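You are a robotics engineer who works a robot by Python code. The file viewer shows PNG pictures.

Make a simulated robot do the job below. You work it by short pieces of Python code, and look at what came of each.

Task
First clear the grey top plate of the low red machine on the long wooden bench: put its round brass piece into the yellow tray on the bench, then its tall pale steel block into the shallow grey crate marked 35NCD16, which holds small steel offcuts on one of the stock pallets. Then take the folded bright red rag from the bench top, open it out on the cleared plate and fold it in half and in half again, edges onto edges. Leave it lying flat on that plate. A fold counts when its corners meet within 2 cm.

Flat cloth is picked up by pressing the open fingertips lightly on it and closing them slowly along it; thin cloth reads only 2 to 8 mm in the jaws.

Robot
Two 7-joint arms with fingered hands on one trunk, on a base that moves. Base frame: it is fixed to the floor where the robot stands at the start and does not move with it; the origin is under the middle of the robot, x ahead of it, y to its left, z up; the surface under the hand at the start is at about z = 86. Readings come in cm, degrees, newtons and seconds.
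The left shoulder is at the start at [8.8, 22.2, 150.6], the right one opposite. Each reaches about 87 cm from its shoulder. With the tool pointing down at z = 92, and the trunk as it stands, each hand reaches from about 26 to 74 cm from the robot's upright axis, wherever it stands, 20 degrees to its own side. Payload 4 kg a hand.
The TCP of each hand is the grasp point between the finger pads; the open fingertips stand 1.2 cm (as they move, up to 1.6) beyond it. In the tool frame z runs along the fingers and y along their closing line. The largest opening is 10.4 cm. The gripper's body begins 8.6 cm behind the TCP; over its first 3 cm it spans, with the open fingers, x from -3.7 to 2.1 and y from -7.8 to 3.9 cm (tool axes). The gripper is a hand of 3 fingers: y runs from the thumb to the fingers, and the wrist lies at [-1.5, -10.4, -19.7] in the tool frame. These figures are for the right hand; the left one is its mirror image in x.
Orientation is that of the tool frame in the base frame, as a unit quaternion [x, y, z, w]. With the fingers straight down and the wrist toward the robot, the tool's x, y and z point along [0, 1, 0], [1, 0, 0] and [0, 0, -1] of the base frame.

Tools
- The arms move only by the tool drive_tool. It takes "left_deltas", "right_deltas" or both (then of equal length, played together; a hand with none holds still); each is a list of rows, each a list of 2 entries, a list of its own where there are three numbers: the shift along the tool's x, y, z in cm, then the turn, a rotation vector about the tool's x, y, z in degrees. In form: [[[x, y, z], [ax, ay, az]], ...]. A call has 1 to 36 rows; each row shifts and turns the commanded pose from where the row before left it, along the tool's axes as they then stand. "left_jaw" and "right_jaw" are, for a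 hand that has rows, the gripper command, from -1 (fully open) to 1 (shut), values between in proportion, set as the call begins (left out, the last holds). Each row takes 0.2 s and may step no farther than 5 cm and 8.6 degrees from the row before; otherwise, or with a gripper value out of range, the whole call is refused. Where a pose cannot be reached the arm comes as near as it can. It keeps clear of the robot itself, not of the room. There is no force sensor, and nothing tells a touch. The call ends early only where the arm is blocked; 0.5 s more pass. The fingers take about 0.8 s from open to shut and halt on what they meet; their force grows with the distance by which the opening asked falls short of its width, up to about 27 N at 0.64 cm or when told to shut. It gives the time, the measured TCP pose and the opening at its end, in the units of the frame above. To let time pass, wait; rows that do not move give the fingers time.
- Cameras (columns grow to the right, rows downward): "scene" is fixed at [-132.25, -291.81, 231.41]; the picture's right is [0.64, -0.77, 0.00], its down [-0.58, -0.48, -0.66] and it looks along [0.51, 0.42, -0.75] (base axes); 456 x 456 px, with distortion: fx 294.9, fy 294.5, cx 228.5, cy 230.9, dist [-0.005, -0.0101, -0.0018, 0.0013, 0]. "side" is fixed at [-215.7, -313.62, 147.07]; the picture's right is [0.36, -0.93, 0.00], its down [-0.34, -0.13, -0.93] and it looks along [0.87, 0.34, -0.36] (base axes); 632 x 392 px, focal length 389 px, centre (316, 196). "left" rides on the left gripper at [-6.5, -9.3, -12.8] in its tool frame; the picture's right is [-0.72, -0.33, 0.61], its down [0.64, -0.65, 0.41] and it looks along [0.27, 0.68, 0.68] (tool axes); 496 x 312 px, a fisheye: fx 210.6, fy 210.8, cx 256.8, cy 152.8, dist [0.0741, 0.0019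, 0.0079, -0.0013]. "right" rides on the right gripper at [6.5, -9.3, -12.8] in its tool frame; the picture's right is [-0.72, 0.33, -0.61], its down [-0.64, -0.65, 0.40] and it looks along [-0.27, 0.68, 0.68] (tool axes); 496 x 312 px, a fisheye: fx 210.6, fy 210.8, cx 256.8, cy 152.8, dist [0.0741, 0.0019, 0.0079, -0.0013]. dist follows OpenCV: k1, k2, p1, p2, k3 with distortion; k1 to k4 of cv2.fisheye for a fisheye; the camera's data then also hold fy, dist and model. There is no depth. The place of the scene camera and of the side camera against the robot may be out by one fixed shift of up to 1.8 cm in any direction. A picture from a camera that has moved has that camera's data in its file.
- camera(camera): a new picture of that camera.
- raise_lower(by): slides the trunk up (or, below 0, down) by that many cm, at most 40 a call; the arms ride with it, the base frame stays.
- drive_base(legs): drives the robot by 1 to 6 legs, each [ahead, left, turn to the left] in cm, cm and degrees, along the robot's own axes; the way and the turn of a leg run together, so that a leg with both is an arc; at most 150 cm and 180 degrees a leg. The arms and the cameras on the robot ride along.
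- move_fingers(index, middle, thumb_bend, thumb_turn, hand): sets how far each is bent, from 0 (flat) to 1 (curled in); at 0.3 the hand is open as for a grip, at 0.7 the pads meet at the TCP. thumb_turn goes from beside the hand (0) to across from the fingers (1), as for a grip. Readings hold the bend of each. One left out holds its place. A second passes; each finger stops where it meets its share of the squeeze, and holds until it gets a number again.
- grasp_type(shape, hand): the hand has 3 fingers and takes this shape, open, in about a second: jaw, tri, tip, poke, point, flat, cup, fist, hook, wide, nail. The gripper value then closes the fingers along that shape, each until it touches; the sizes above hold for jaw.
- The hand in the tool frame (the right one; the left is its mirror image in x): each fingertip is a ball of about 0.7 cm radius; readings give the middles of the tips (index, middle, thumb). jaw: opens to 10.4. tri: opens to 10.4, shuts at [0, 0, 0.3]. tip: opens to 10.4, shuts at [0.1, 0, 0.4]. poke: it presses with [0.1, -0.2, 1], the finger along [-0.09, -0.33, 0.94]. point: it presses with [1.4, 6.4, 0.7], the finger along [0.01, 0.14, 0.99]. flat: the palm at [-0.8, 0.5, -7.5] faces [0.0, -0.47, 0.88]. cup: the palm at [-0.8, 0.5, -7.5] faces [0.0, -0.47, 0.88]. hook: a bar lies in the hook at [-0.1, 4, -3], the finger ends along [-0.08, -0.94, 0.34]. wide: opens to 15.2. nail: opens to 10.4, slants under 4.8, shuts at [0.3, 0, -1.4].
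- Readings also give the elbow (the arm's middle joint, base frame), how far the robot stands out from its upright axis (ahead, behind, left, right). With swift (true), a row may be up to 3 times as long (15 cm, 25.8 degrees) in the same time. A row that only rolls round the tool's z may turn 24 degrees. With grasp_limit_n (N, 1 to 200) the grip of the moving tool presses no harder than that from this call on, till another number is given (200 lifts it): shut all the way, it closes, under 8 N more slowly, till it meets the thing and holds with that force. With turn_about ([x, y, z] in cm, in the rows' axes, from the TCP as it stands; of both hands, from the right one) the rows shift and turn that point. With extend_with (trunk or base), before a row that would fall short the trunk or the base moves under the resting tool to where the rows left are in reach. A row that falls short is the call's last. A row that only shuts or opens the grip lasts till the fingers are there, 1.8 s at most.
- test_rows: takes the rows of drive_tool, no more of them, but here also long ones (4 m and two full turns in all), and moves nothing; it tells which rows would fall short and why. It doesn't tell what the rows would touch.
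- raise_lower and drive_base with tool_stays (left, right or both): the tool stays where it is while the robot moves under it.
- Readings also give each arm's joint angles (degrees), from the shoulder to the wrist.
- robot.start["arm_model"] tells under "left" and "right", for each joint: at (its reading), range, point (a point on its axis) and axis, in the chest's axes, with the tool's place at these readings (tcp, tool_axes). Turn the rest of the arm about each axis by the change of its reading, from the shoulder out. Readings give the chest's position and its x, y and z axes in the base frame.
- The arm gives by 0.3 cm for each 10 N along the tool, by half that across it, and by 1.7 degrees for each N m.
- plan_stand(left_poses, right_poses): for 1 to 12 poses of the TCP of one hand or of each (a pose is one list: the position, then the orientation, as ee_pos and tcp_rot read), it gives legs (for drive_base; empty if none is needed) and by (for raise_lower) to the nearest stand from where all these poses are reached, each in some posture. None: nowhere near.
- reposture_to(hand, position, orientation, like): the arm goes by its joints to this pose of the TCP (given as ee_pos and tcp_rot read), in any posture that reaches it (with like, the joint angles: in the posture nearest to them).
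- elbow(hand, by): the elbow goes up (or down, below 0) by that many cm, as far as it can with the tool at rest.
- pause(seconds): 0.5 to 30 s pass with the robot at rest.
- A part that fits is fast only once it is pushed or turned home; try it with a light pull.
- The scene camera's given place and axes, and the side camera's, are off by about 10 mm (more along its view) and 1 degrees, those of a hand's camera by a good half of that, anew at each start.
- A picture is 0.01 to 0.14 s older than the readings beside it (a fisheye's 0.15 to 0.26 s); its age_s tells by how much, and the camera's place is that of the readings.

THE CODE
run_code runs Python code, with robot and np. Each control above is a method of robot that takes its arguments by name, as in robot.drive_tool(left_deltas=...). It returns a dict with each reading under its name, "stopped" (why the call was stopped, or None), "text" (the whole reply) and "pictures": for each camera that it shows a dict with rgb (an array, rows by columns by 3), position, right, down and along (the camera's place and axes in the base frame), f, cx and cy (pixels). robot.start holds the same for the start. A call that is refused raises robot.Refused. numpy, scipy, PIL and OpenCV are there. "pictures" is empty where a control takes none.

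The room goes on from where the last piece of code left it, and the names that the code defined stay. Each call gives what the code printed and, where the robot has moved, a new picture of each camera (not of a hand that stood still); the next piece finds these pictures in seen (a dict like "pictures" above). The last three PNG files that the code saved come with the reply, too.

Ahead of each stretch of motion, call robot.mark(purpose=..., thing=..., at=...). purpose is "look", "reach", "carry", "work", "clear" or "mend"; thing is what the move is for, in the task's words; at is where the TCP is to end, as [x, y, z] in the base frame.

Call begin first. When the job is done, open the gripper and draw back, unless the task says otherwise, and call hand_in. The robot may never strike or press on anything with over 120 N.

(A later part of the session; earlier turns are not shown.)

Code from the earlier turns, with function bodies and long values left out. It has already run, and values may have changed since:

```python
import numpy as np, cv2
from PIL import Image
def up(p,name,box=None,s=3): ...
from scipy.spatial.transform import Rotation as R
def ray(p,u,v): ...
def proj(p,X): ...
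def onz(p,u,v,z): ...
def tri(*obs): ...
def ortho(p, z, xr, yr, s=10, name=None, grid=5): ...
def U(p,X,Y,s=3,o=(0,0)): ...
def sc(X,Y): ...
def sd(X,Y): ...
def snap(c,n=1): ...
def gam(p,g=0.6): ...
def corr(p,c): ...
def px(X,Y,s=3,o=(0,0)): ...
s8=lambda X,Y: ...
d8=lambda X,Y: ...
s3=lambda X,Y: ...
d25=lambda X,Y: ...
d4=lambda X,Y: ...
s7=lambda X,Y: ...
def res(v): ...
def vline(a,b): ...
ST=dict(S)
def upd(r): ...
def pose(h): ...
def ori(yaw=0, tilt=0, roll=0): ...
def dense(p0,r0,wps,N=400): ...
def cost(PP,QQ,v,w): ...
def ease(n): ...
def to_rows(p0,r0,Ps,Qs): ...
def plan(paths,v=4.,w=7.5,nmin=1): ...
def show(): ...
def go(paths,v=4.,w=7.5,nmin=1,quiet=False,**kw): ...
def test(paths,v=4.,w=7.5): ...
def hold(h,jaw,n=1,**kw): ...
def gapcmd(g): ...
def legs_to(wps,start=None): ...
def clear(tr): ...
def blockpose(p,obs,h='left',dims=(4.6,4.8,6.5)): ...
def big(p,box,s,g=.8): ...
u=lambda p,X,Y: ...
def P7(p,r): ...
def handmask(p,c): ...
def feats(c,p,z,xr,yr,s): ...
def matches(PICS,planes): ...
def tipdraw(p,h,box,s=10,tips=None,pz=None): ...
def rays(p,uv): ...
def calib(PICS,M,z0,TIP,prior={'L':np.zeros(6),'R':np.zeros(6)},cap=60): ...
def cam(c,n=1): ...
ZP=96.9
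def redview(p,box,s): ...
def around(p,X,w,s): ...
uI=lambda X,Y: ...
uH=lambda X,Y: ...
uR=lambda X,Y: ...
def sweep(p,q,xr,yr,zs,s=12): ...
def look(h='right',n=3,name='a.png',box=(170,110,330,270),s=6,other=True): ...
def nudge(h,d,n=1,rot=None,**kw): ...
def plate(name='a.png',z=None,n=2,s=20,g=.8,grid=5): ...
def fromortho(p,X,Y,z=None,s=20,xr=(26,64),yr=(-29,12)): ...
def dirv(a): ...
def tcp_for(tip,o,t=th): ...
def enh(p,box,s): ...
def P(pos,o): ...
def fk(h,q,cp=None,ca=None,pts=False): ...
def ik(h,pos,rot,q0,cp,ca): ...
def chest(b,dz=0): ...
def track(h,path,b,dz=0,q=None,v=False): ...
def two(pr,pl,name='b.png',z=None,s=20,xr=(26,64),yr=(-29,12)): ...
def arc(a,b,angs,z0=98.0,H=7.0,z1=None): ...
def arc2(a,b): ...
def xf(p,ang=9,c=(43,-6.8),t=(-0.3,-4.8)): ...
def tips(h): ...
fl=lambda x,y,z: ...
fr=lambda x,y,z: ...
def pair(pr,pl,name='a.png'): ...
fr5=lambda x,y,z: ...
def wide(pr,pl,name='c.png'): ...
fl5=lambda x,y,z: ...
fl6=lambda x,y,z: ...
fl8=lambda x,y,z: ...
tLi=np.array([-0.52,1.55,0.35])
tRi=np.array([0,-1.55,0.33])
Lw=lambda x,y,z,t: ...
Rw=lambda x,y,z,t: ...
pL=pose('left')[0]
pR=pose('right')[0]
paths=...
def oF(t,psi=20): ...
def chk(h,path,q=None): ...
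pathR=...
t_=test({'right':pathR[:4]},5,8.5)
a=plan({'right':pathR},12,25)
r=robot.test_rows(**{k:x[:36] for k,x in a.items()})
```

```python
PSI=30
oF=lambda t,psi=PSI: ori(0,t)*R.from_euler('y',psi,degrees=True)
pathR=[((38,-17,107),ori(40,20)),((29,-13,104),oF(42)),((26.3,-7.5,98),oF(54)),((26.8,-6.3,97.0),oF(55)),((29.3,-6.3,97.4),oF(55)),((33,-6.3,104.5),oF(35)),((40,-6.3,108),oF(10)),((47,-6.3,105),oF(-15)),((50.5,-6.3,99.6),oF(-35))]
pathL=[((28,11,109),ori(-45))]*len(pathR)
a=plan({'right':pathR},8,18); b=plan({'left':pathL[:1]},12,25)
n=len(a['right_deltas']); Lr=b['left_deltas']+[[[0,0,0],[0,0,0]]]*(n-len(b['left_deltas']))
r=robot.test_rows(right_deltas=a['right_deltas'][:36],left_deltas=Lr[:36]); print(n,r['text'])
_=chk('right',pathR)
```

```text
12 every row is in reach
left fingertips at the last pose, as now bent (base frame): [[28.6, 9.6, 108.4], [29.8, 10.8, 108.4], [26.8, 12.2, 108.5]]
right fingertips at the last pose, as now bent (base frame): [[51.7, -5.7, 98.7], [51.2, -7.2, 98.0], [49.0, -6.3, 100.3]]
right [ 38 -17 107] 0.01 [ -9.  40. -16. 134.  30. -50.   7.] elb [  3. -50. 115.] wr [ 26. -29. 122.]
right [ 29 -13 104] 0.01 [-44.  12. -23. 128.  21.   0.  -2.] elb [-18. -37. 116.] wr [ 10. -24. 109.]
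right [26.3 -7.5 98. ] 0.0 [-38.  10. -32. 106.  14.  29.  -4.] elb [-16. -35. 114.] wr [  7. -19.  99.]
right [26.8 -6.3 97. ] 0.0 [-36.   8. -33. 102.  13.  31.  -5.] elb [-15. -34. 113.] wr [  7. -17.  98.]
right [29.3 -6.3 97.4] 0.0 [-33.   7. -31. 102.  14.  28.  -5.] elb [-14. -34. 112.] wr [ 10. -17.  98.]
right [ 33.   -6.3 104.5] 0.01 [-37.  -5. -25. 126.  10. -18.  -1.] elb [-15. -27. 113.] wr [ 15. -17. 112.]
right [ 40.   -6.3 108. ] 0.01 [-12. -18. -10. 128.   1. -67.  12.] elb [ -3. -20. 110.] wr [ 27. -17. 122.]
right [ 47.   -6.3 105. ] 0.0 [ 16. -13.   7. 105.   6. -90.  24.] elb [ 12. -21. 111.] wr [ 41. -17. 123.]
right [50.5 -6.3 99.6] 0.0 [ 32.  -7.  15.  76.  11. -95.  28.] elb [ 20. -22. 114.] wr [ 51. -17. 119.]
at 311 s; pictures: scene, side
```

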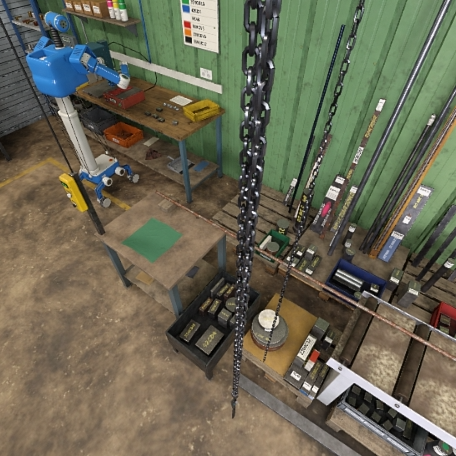

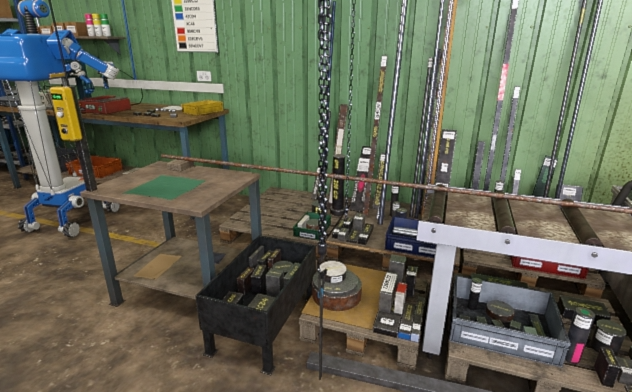

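```python
robot.mark(purpose="reach",thing="red rag",at=[37.0,-6.3,98.0])
oD=ori(-85)
go({'left':[((37,-6.0,100.5),oD),((37,-6.3,97.9),oD)],'right':[((43,-16,107),ori(50,12)),((39,-18,107),ori(40,20))]},v=2.2,w=6)
robot.mark(purpose="work",thing="red rag",at=[34.1,-7.3,98.0])
go({'left':[((34.1,-7.3,97.9),oD)]},v=1.0)
pr,pl=cam('right',2),cam('left',2)
two(pr,pl,s=30,xr=(25,58),yr=(-18,5)); print(pl['position'],pr['position'])
```

```text
rows 7
left [36.97 -6.42 98.17] yaw,tilt,roll [-85.    0.1   0.3] gap 1.58 elb [13.33, 25.37, 116.57] q [34.2, 21.5, -47.7, 91.5, 64.4, -68.7, -43.8]
right [ 39.01 -18.12 107.17] yaw,tilt,roll [40.  20.  -0.3] gap 1.56 elb [5.84, -53.66, 119.01] q [-6.2, 50.6, -20.0, 133.0, 28.7, -44.3, 17.8]
t 312.6 base [-8.72, -8.93, 10.1] trunk [-81.7, 12.3] out [53.4, 32.4, 37.5, 54.7] stopped None
rows 4
left [34.18 -7.25 98.08] yaw,tilt,roll [-85.    0.3  -0. ] gap 1.67 elb [11.58, 25.87, 115.72] q [31.6, 22.3, -49.1, 96.9, 61.8, -68.7, -40.1]
right [ 39.02 -18.1  107.14] yaw,tilt,roll [40.  19.8 -0.3] gap 1.56 elb [5.84, -53.66, 119.01] q [-6.3, 50.6, -20.0, 132.9, 28.8, -44.2, 17.8]
t 314.0 base [-8.71, -8.93, 10.1] trunk [-81.7, 12.3] out [50.6, 32.4, 38.0, 54.7] stopped None
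[ 27.07   1.93 110.79] [ 24.94 -21.31 115.42]
at 314 s; pictures: scene, right, left, side, b.png
```

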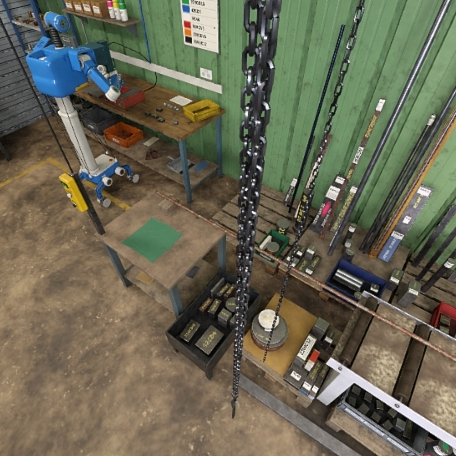

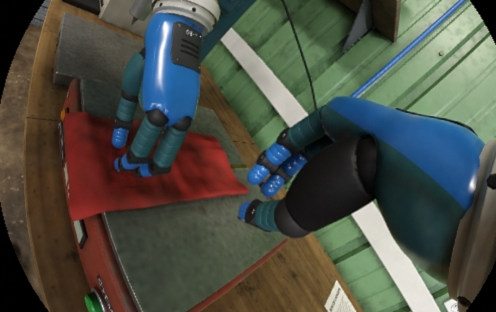

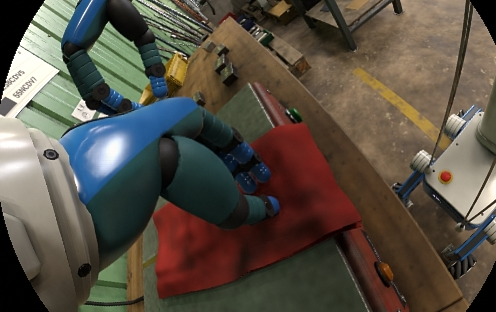

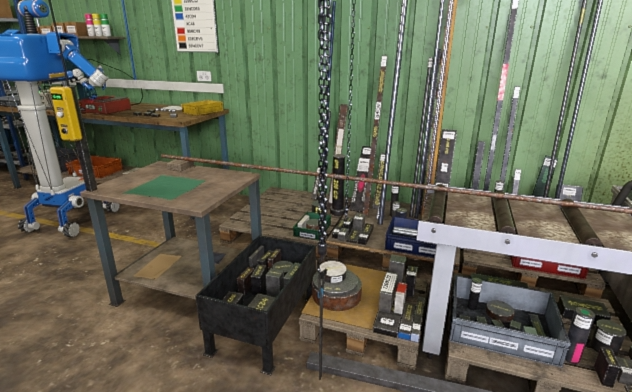

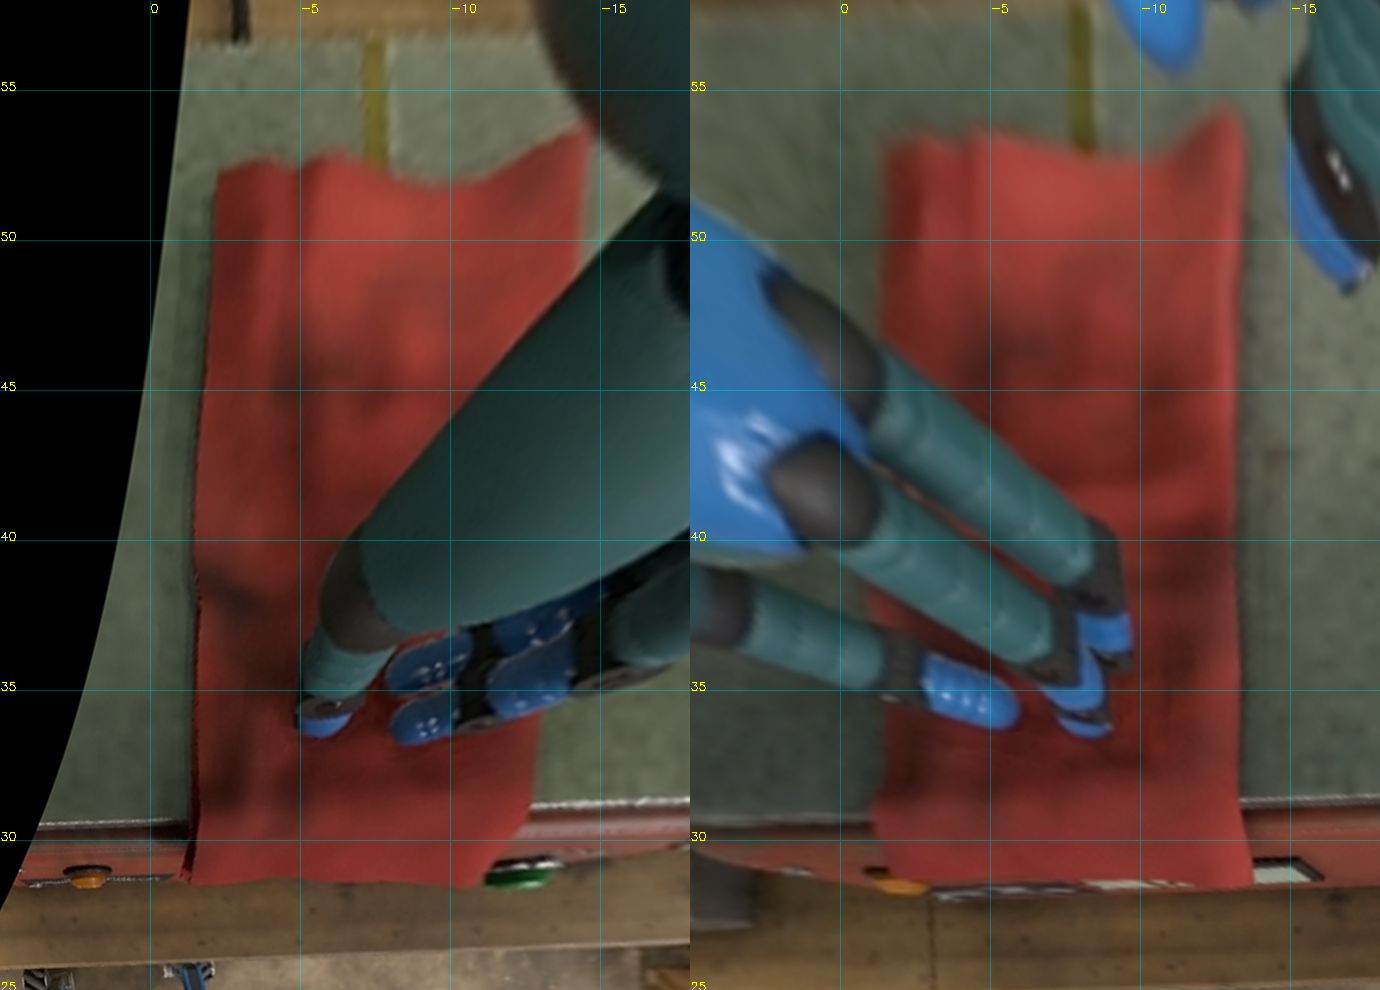

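```python
pL=pose('left')[0]
robot.mark(purpose="reach",thing="red rag",at=[25.8,-7.0,97.3])
paths={'left':[(pL+[0,0,2.2],oD),((32,3,105),ori(-65)),((28,11,109),ori(-45)),((28,11,109),ori(-45))],
       'right':[((37.5,-18,107),ori(36,22)),((32,-16,105.5),oF(33)),((27.5,-12,102.5),oF(45)),((25.8,-7.0,97.3),oF(55))]}
t_=test(paths,4,7)
if 'every row' in t_['text']:
    go(paths,v=4,w=7,left_jaw=gapcmd(1.6),right_jaw=gapcmd(3.2))
    pr,pl=cam('right',3),cam('left',3)
    print(tips('right'),pl['position'],pr['position'])
    ortho(gam(pl,.8),ZP+.3,(22,58),(-20,6),28,'b.png',5)
    redview(pr,(60,60,380,312),5).save('w10.png')
```

```text
right hand would fall short: row 10, 11 (row 10: the arm would meet the robot's body; short by 1.7 cm and 2.0 degrees; no clear posture reaches the last pose from here; it does with the base 0.0 cm ahead and 10.0 to the left; it does with the tool turned by [-6.0, 13.0, 4.0] degrees about the base axes; with extend_with the robot looks for a place from which the rows are in reach)
left fingertips at the last pose, as now bent (base frame): [[28.6, 9.6, 108.2], [29.8, 10.8, 108.2], [27.0, 12.2, 108.3]]
right fingertips at the last pose, as now bent (base frame): [[26.7, -6.2, 98.3], [27.4, -7.7, 97.8], [25.1, -6.8, 95.6]]
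at 314 s; pictures: scene, side
```

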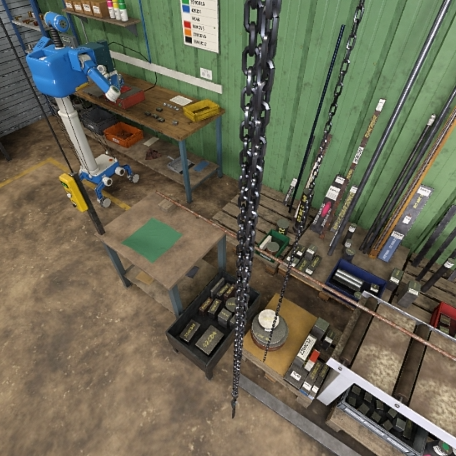

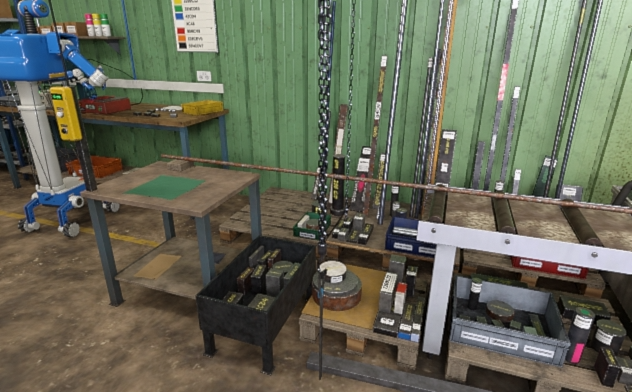

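```python
paths={'left':[(pL+[0,0,2.2],oD),((32,3,105),ori(-65)),((28,11,109),ori(-45)),((28,11,109),ori(-45))],
       'right':[((37.5,-18,107),ori(36,22)),((32.5,-16,105.5),oF(33)),((28.3,-11.5,102.5),oF(45)),((27.8,-6.8,97.6),oF(55))]}
t_=test(paths,4,7)
if 'every row' in t_['text']:
    robot.mark(purpose="reach",thing="red rag",at=[27.8,-6.8,97.6])
    go(paths,v=4,w=7,left_jaw=gapcmd(1.6),right_jaw=gapcmd(3.2))
    pr,pl=cam('right',3),cam('left',3)
    print(tips('right'),pl['position'],pr['position'])
    ortho(gam(pl,.8),ZP+.3,(22,58),(-20,6),28,'b.png',5)
    redview(pr,(60,60,380,312),5).save('w10.png')
```

```text
every row is in reach
left fingertips at the last pose, as now bent (base frame): [[28.6, 9.6, 108.2], [29.8, 10.8, 108.2], [27.0, 12.2, 108.3]]
right fingertips at the last pose, as now bent (base frame): [[28.7, -6.0, 98.6], [29.4, -7.5, 98.1], [27.1, -6.6, 95.9]]
rows 11
left [ 27.88  10.98 108.56] yaw,tilt,roll [-45.   -0.   -0.1] gap 1.76 elb [-2.69, 37.86, 118.68] q [9.1, 47.8, -23.1, 134.7, 53.9, -74.2, -3.1]
right [27.71 -6.71 97.36] yaw,tilt,roll [25.3 58.9 16.6] gap 3.1 elb [-2.76, -44.77, 111.98] q [-15.1, 30.4, -58.6, 103.6, -113.0, -50.7, 138.6]
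t 318.4 base [-8.72, -8.93, 10.1] trunk [-81.7, 12.3] out [44.6, 32.4, 52.9, 43.8] stopped None
[[29.01 -5.97 99.22]
 [29.78 -7.5  98.78]
 [26.63 -6.64 95.28]] [ 16.72  13.22 121.48] [11.08 -7.36 97.89]
at 318 s; pictures: scene, right, left, side, b.png, w10.png
```

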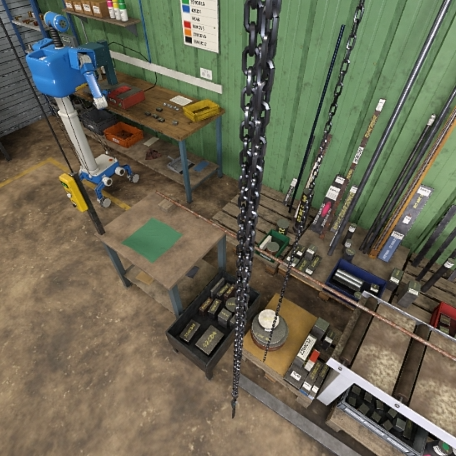

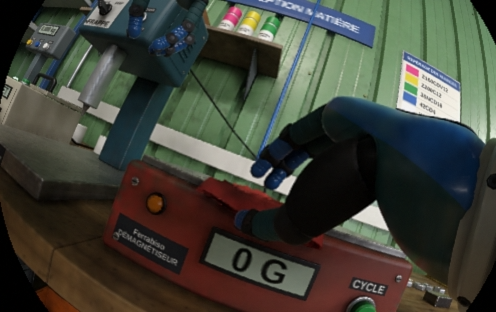

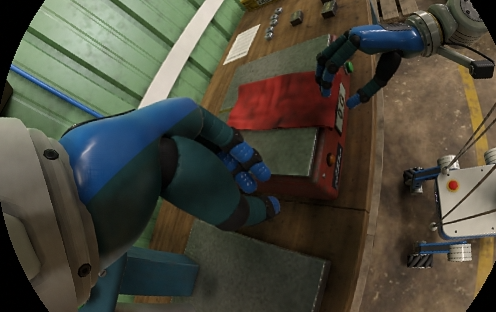

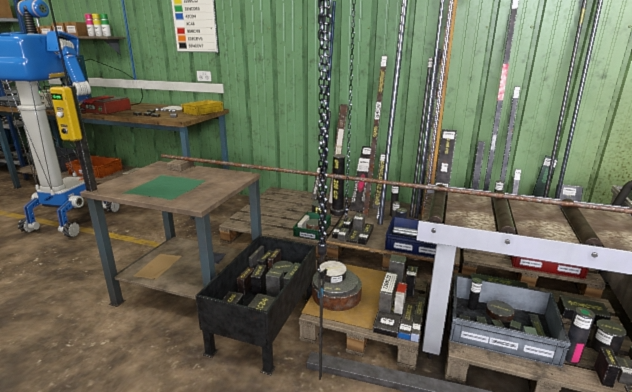

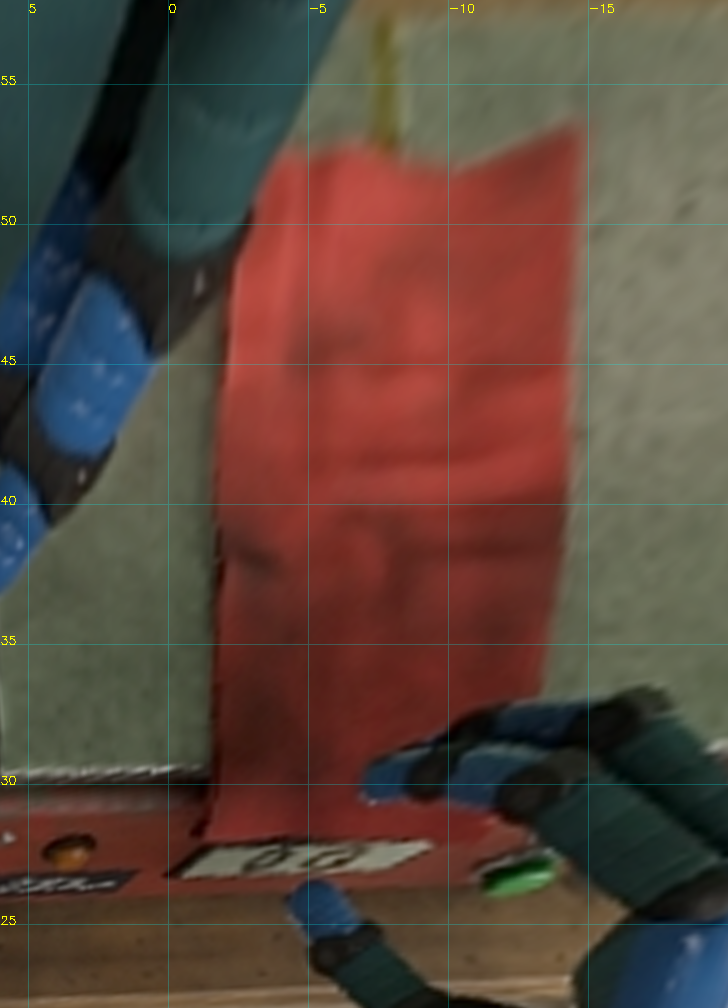

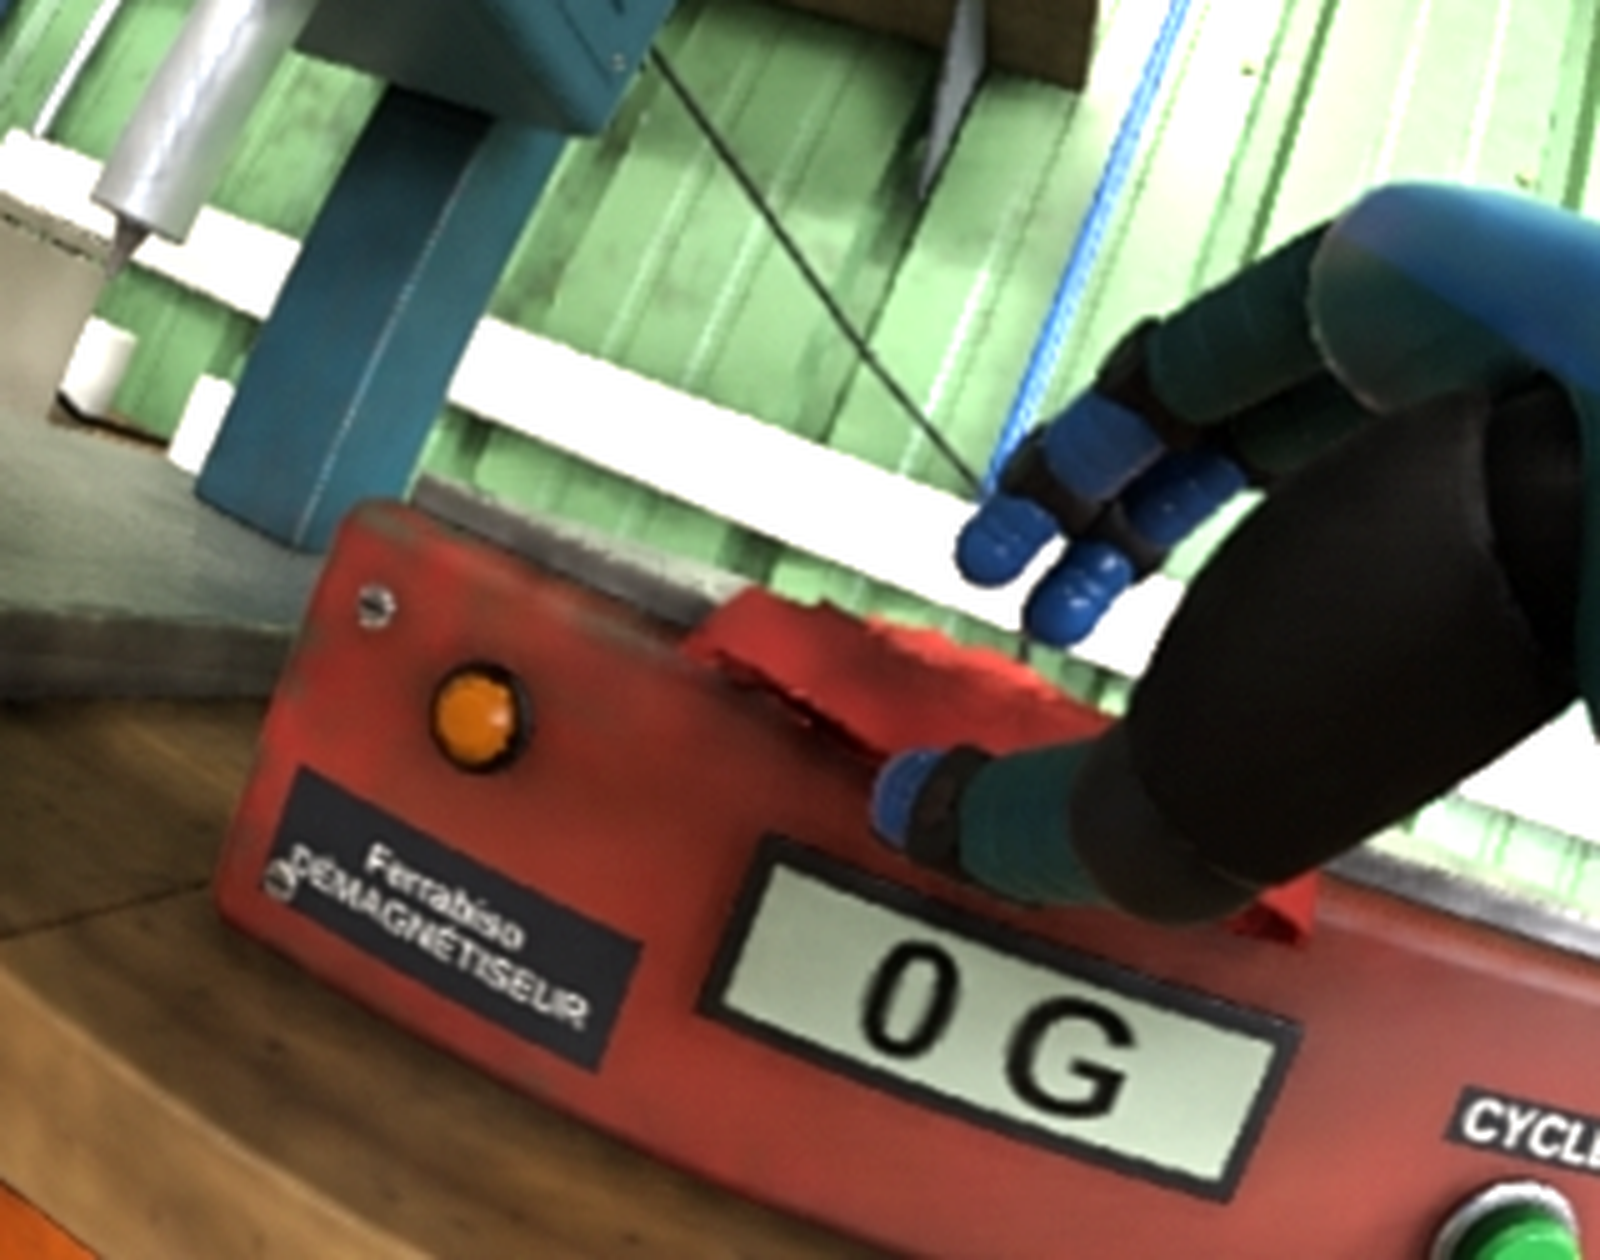

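```python
def front(p,x,yr=(-16,4),zr=(90,101),s=70,name=None):
    ys=np.arange(yr[1],yr[0],-1/s); zs=np.arange(zr[1],zr[0],-1/s); Y,Zz=np.meshgrid(ys,zs)
    uv=proj(p,np.stack([np.full_like(Y,x),Y,Zz],-1)).astype(np.float32)
    im=cv2.remap(gam(p,.6)['rgb'],uv[...,0],uv[...,1],cv2.INTER_CUBIC).copy(); ov=im.copy()
    for z in range(zr[0],zr[1]): r=int((zr[1]-z)*s); cv2.line(ov,(0,r),(im.shape[1],r),(0,255,255),1); cv2.putText(im,str(z),(0,r),0,.5,(255,255,0),1)
    for y in range(yr[0],yr[1]): c=int((yr[1]-y)*s); cv2.line(ov,(c,0),(c,im.shape[0]),(0,255,255),1); cv2.putText(im,str(y),(c,14),0,.5,(255,255,0),1)
    im=cv2.addWeighted(ov,.25,im,.75,0)
    if name: Image.fromarray(im).save(name)
    return im
front(pr,28.6,name='w11.png')
R5=lambda X,Y:(pr,60+X/5-.4,60+Y/5-.4)
Lo=lambda X,Y:(pl,*proj(pl,[58-Y/28,6-X/28,ZP+.3]))
print('lamp',tri(R5(478,718),Lo(70,853)))
print('disp TL',tri(R5(780,862),Lo(198,845)),'disp BL',tri(R5(722,1000),Lo(180,876)),'disp BR',tri(R5(1222,1180),Lo(415,868)))
print('corner',tri(R5(688,645),Lo(202,832)))
print('thumb',tri(R5(918,800),Lo(315,903)),tips('right')[2])
```

```text
lamp (array([29.41,  1.79, 93.13]), [0.09, 0.09])
disp TL (array([30.09, -4.17, 92.73]), [0.42, 0.42]) disp BL (array([29.63, -4.43, 90.25]), [0.09, 0.09]) disp BR (array([ 29.67, -14.29,  90.65]), [0.35, 0.35])
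corner (array([28.79, -1.83, 96.14]), [0.01, 0.01])
thumb (array([26.38, -6.56, 95.55]), [0.05, 0.05]) [26.63 -6.64 95.28]
at 318 s; pictures: w11.png
```

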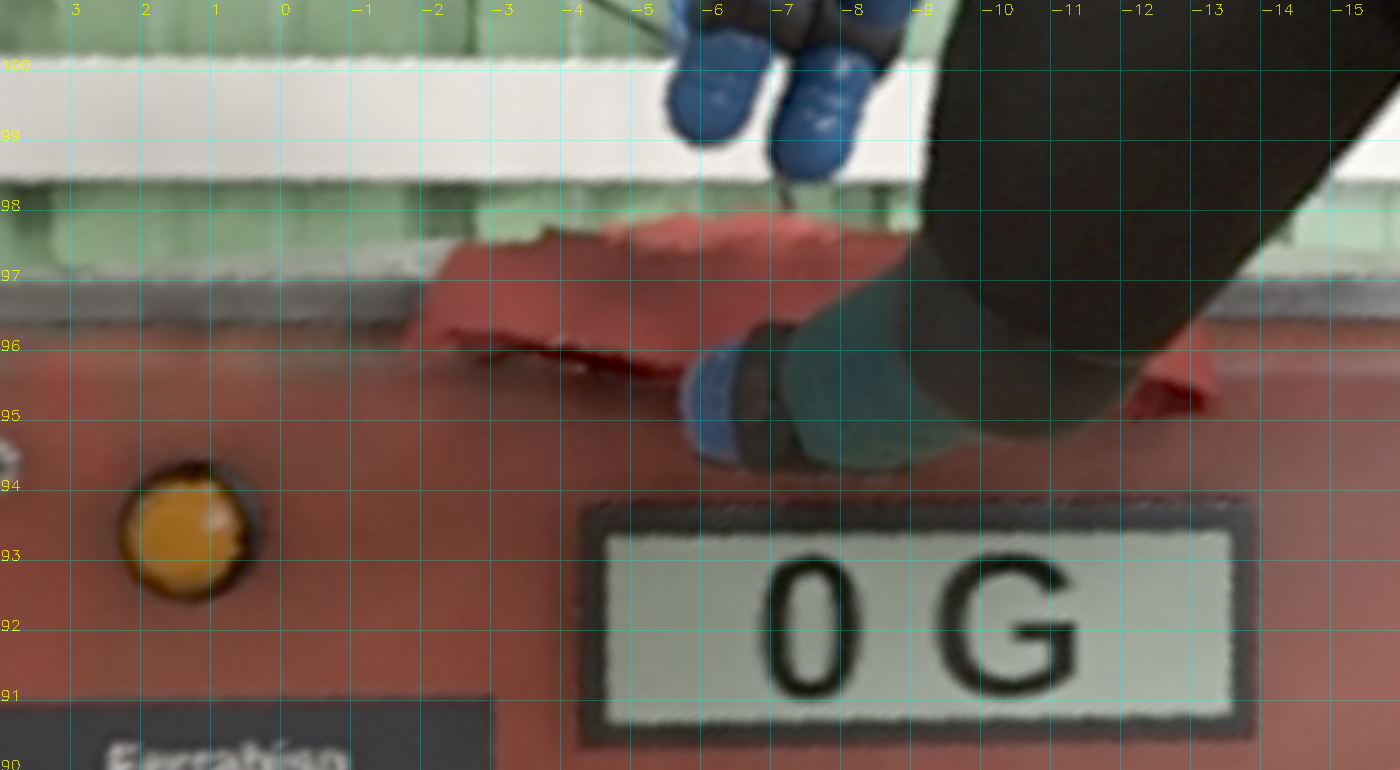

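```python
tT=np.array([0,-3.0,0.32]); o55=oF(55)
ft=lambda x,y,z: (tcp_for((x,y,z),o55,tT),o55)
paths={'right':[ft(27.4,-6.0,94.4),ft(28.95,-6.0,94.35),ft(28.9,-6.0,95.3),ft(28.9,-6.0,96.3)]}
t_=test(paths,1.0)
if 'every row' in t_['text']:
    robot.mark(purpose="reach",thing="red rag",at=paths['right'][-1][0].tolist())
    go({'right':paths['right'][:2]},v=0.9,right_jaw=gapcmd(4.5)); print(tips('right'))
    prA=cam('right',1)
    go({'right':paths['right'][2:]},v=0.8); print(tips('right'))
    pr,pl=cam('right',2),cam('left',2)
    Image.fromarray(np.vstack([front(p,28.8,zr=(93,101)) for p in (prA,pr)])).save('w12.png')
    ortho(gam(pl,.8),ZP+.3,(22,58),(-20,6),28,'b.png',5)
```

```text
every row is in reach
right fingertips at the last pose, as now bent (base frame): [[31.8, -5.5, 100.8], [32.5, -7.0, 100.3], [29.3, -6.0, 96.9]]
rows 5
left [ 27.9   10.97 108.55] yaw,tilt,roll [-45.   -0.1  -0.1] gap 1.76 elb [-2.69, 37.86, 118.68] q [9.1, 47.8, -23.1, 134.7, 53.9, -74.2, -3.1]
right [30.46 -6.26 97.09] yaw,tilt,roll [25.3 58.9 16.6] gap 4.43 elb [-1.13, -44.22, 111.61] q [-12.0, 29.2, -57.0, 101.5, -110.9, -49.0, 138.9]
t 320.4 base [-8.72, -8.93, 10.1] trunk [-81.7, 12.3] out [44.7, 32.4, 52.9, 43.5] stopped None
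[[32.24 -5.61 99.48]
 [32.83 -7.03 99.05]
 [28.94 -6.01 94.46]]
rows 4
left [ 27.89  10.97 108.55] yaw,tilt,roll [-45.   -0.1  -0.1] gap 1.76 elb [-2.69, 37.86, 118.68] q [9.1, 47.8, -23.1, 134.7, 53.9, -74.2, -3.1]
right [30.36 -6.19 98.83] yaw,tilt,roll [25.5 59.  16.7] gap 4.43 elb [-1.45, -44.67, 111.67] q [-13.2, 29.8, -56.1, 105.5, -109.0, -47.2, 135.6]
t 321.6 base [-8.72, -8.93, 10.1] trunk [-81.7, 12.3] out [44.7, 32.4, 52.9, 43.7] stopped None
[[ 32.14  -5.54 101.22]
 [ 32.73  -6.96 100.79]
 [ 28.84  -5.94  96.2 ]]
at 322 s; pictures: scene, right, side, w12.png, b.png
```

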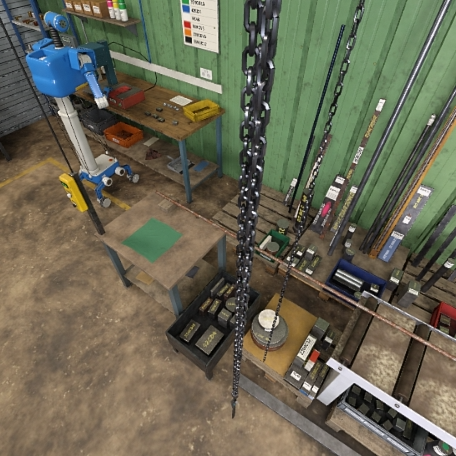

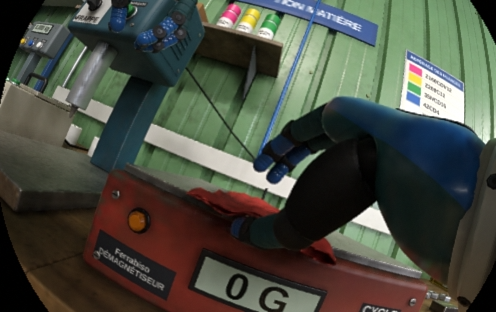

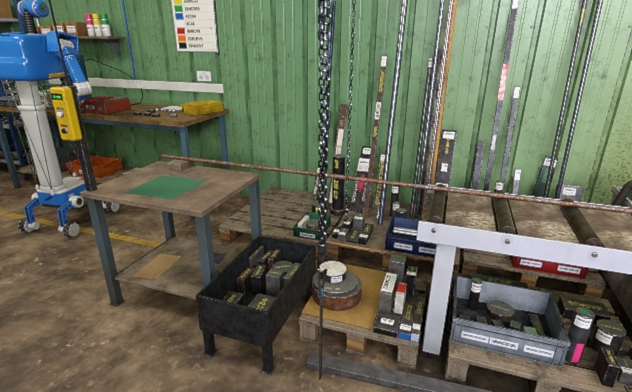

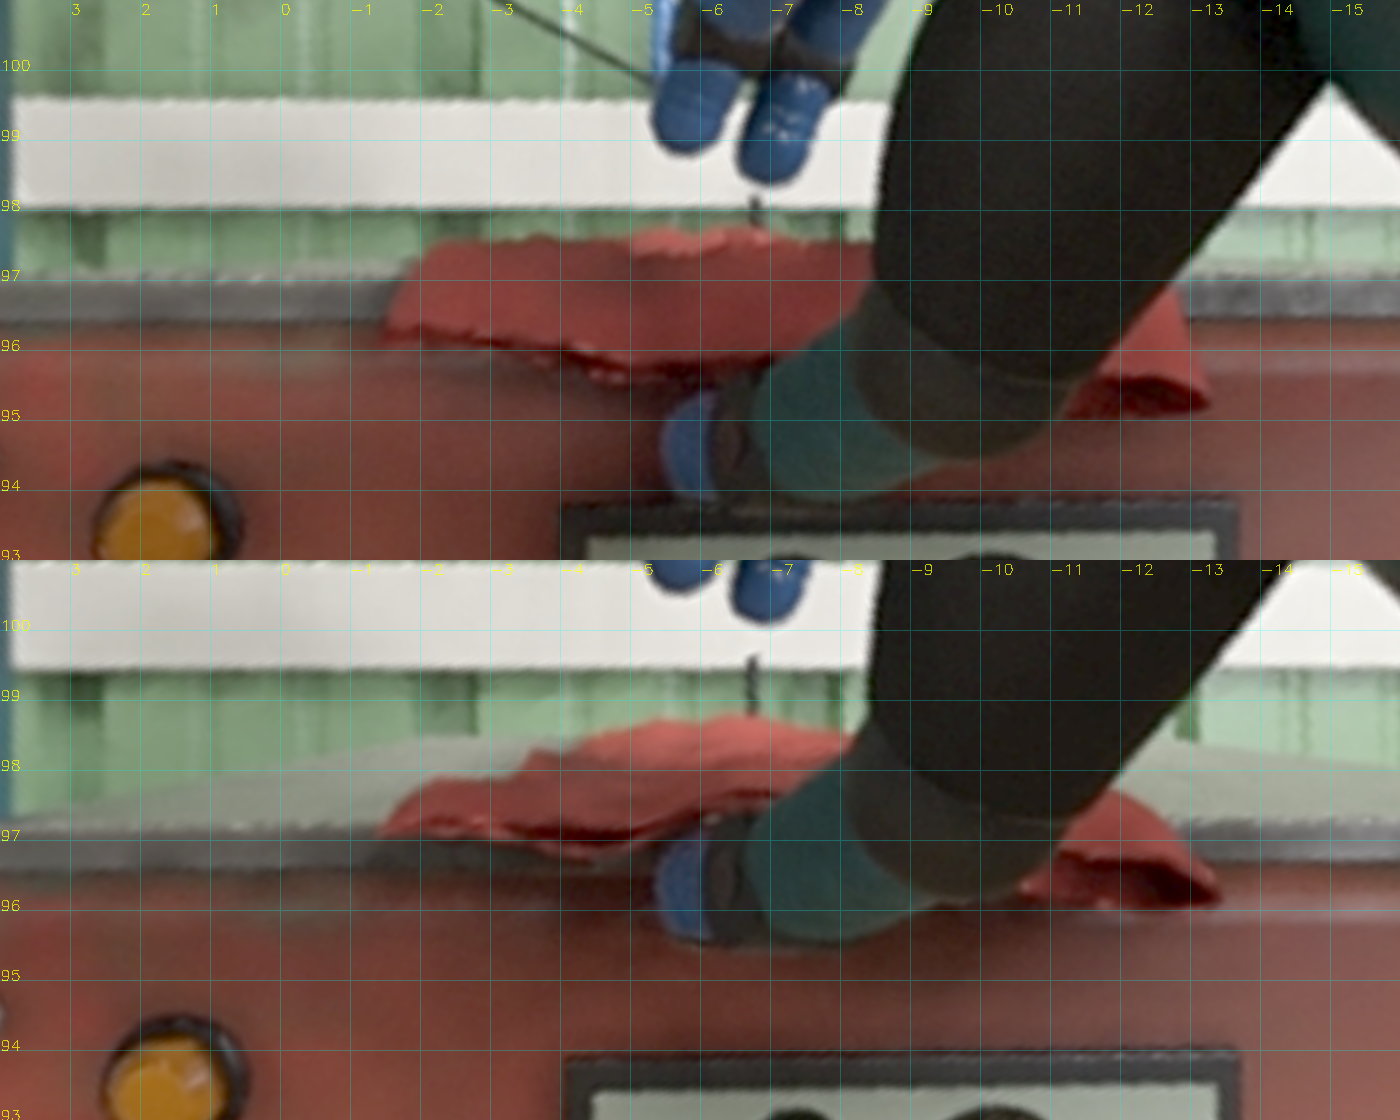

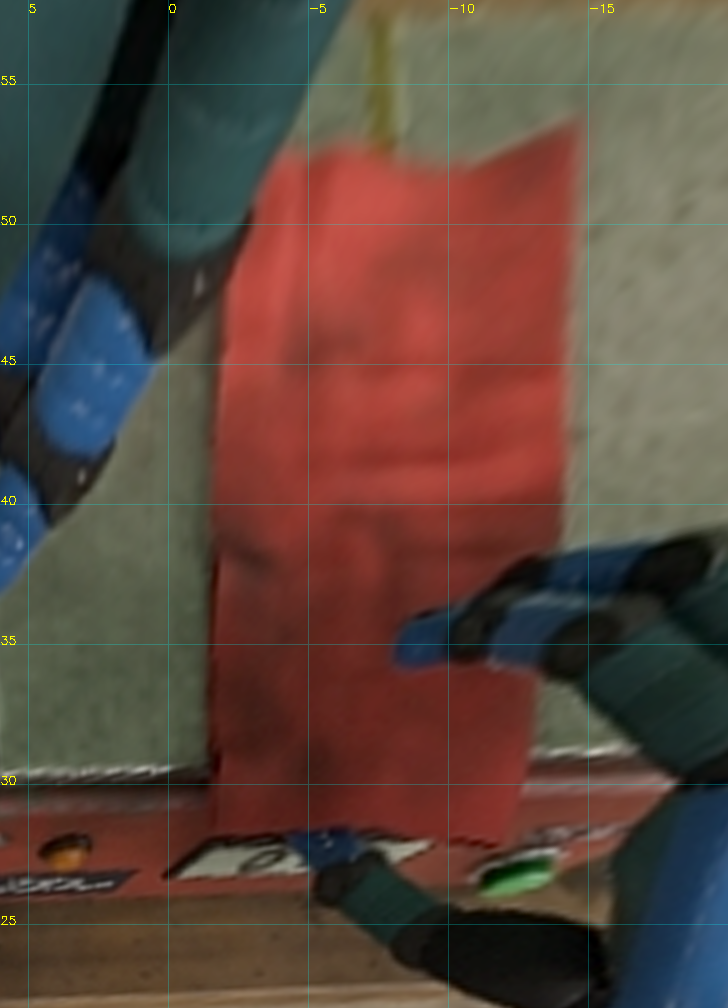

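```python
robot.mark(purpose="reach",thing="red rag",at=(pose('right')[0]+[-0.7,0,-0.85]).tolist())
nudge('right',[-0.7,0,-0.85],10,right_jaw=1,grasp_limit_n=5); show(); print(tips('right'))
if ST['right_finger_gap']>0.5: hold('right',1,1); print(ST['right_finger_gap'])
pr,pl=cam('right',1),cam('left',1)
front(pr,29,zr=(94,102),name='w13.png')
ortho(gam(pl,.8),ZP+.3,(22,58),(-20,6),28,'b.png',5)
around(pl,pose('right')[0],36,12).save('w14.png')
```

```text
left [ 27.89  10.97 108.55] yaw,tilt,roll [-45.   -0.1  -0.1] gap 1.76 elb [-2.69, 37.86, 118.68] q [9.1, 47.8, -23.1, 134.7, 53.9, -74.2, -3.1]
right [29.72 -6.12 97.98] yaw,tilt,roll [25.3 58.9 16.6] gap 0.01 elb [-1.51, -44.33, 111.73] q [-13.1, 29.5, -57.2, 103.7, -110.4, -48.7, 137.1]
t 324.1 base [-8.72, -8.93, 10.1] trunk [-81.7, 12.3] out [44.7, 32.4, 52.9, 43.5] stopped None
[[29.8  -5.29 98.13]
 [30.56 -6.91 97.64]
 [29.35 -5.95 96.86]]
at 324 s; pictures: scene, right, side, w13.png, b.png, w14.png
```

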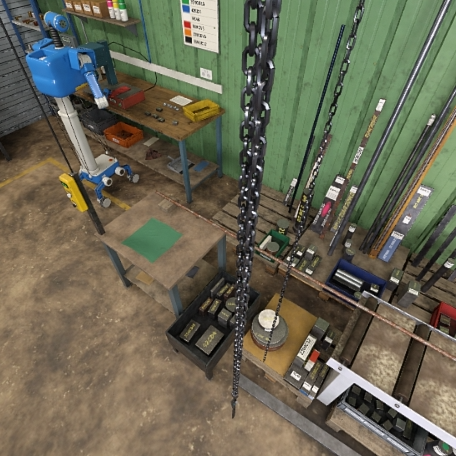

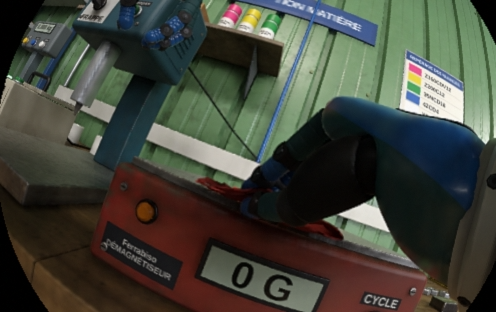

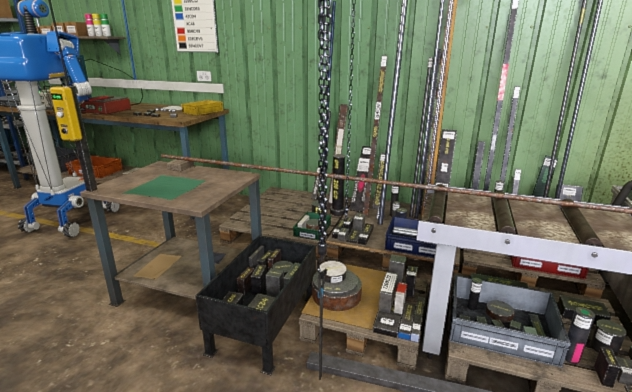

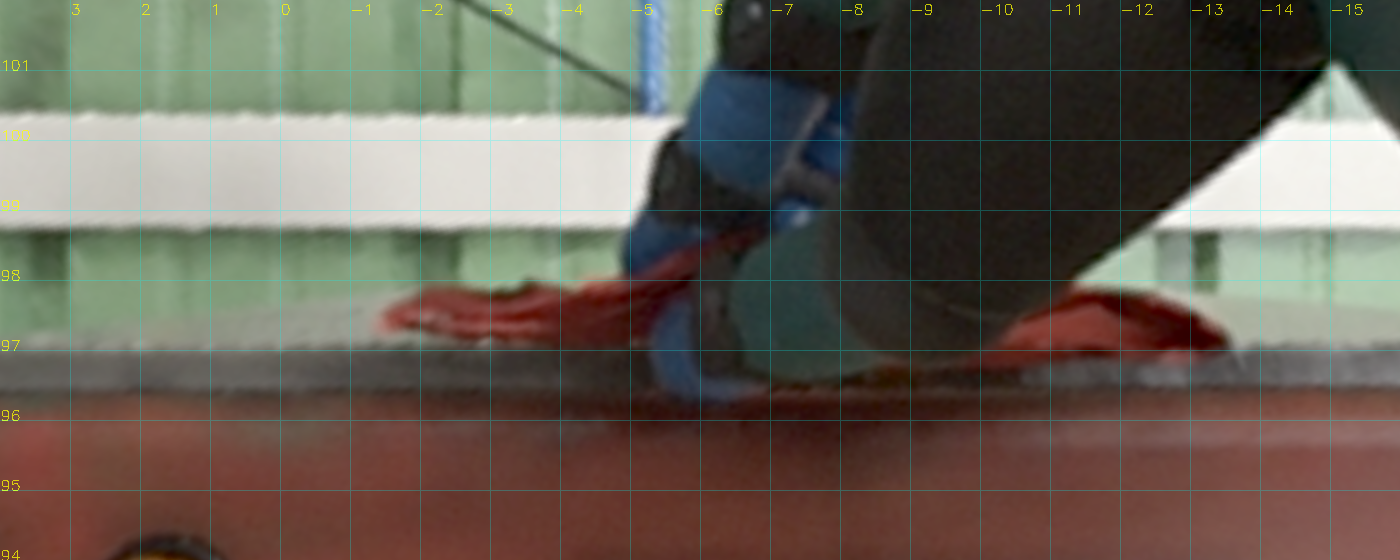

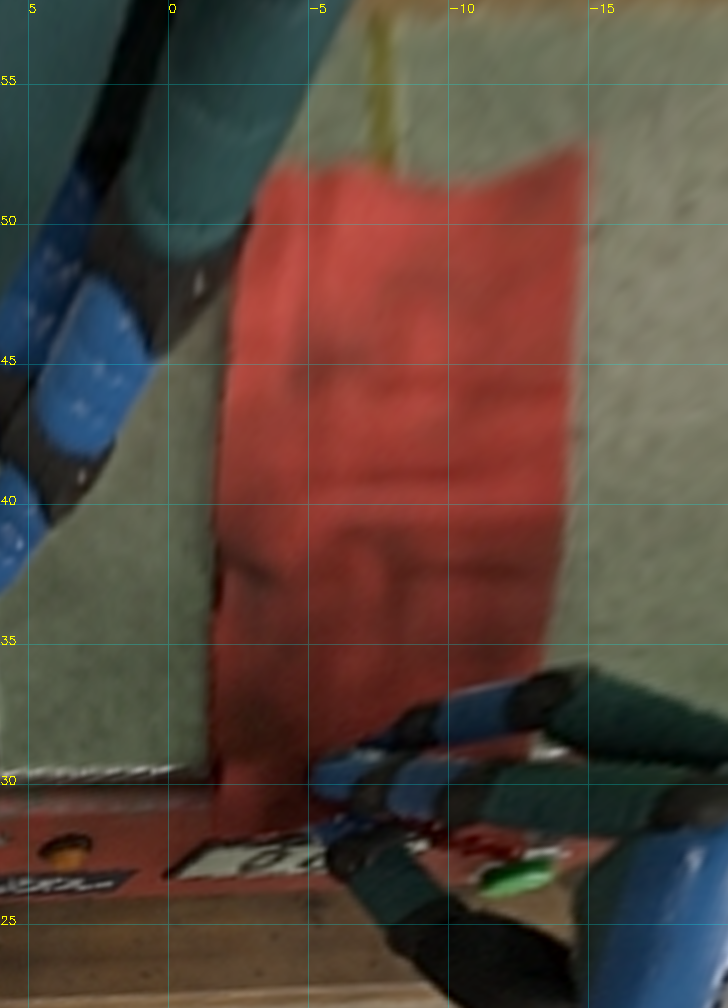

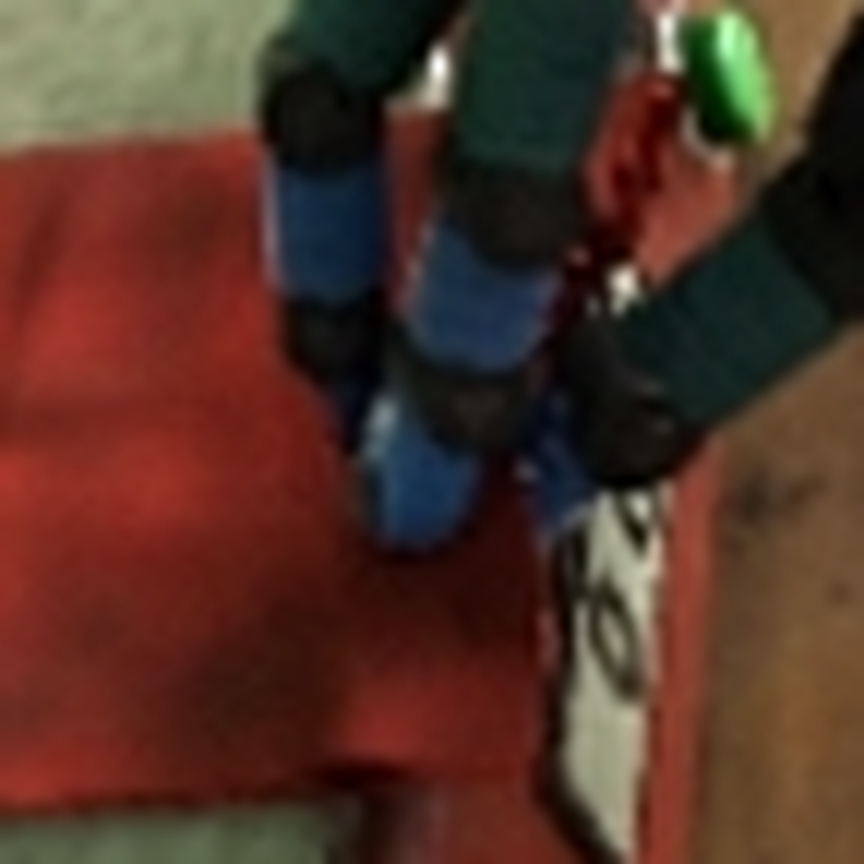

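```python
arcp=[(30.2,100.6,48),(32.1,103.6,36),(35.4,106.0,21),(39.7,107.0,4),(44.0,106.1,-12),(47.3,103.9,-25),(48.9,102.0,-32)]
paths={'right':[((x,-6.12-0.55*(x-29.7)/20.5,z),oF(t)) for x,z,t in arcp]}
paths['left']=[((28,11+min(1,k/3)*1.5,108.6+min(1,k/3)*1.5),ori(-45+min(1,k/3)*14)) for k in range(1,8)]
t_=test(paths,2.4,7)
if 'every row' in t_['text']:
    robot.mark(purpose="work",thing="red rag",at=[50.2,-6.7,99.7])
    go(paths,v=2.4,w=7)
    pr,pl=cam('right',2),cam('left',2)
    two(pr,pl,s=30,xr=(33,60),yr=(-20,4)); print(pl['position'],pr['position'],tips('right'))
    a=around(pl,(46,-7,99),60,7); b=redview(pr,(100,100,380,310),4)
    Image.fromarray(np.hstack([np.array(a),np.array(b)])).save('w15.png')
```

```text
every row is in reach
left fingertips at the last pose, as now bent (base frame): [[29.1, 11.3, 109.7], [30.0, 12.8, 109.7], [26.7, 13.4, 109.8]]
right fingertips at the last pose, as now bent (base frame): [[49.2, -5.8, 101.8], [48.6, -7.4, 101.1], [47.9, -6.5, 102.2]]
rows 14
left [ 28.14  12.62 110.04] yaw,tilt,roll [-31.2  -0.2  -0. ] gap 1.76 elb [-3.95, 37.4, 117.79] q [6.4, 46.5, -19.4, 139.2, 45.6, -78.9, 10.1]
right [ 48.97  -6.76 102.  ] yaw,tilt,roll [-16.9 -36.3  25.4] gap 0.01 elb [24.09, -38.06, 118.02] q [32.6, 29.2, -29.1, 86.3, 53.2, -77.8, 60.3]
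t 327.7 base [-8.72, -8.93, 10.1] trunk [-81.7, 12.3] out [64.6, 32.3, 52.6, 42.8] stopped None
[ 16.55  12.17 122.92] [ 48.61  -7.34 118.53] [[ 49.17  -5.91 101.86]
 [ 48.67  -7.55 101.14]
 [ 47.96  -6.69 102.15]]
at 329 s; pictures: scene, right, left, side, b.png, w15.png
```

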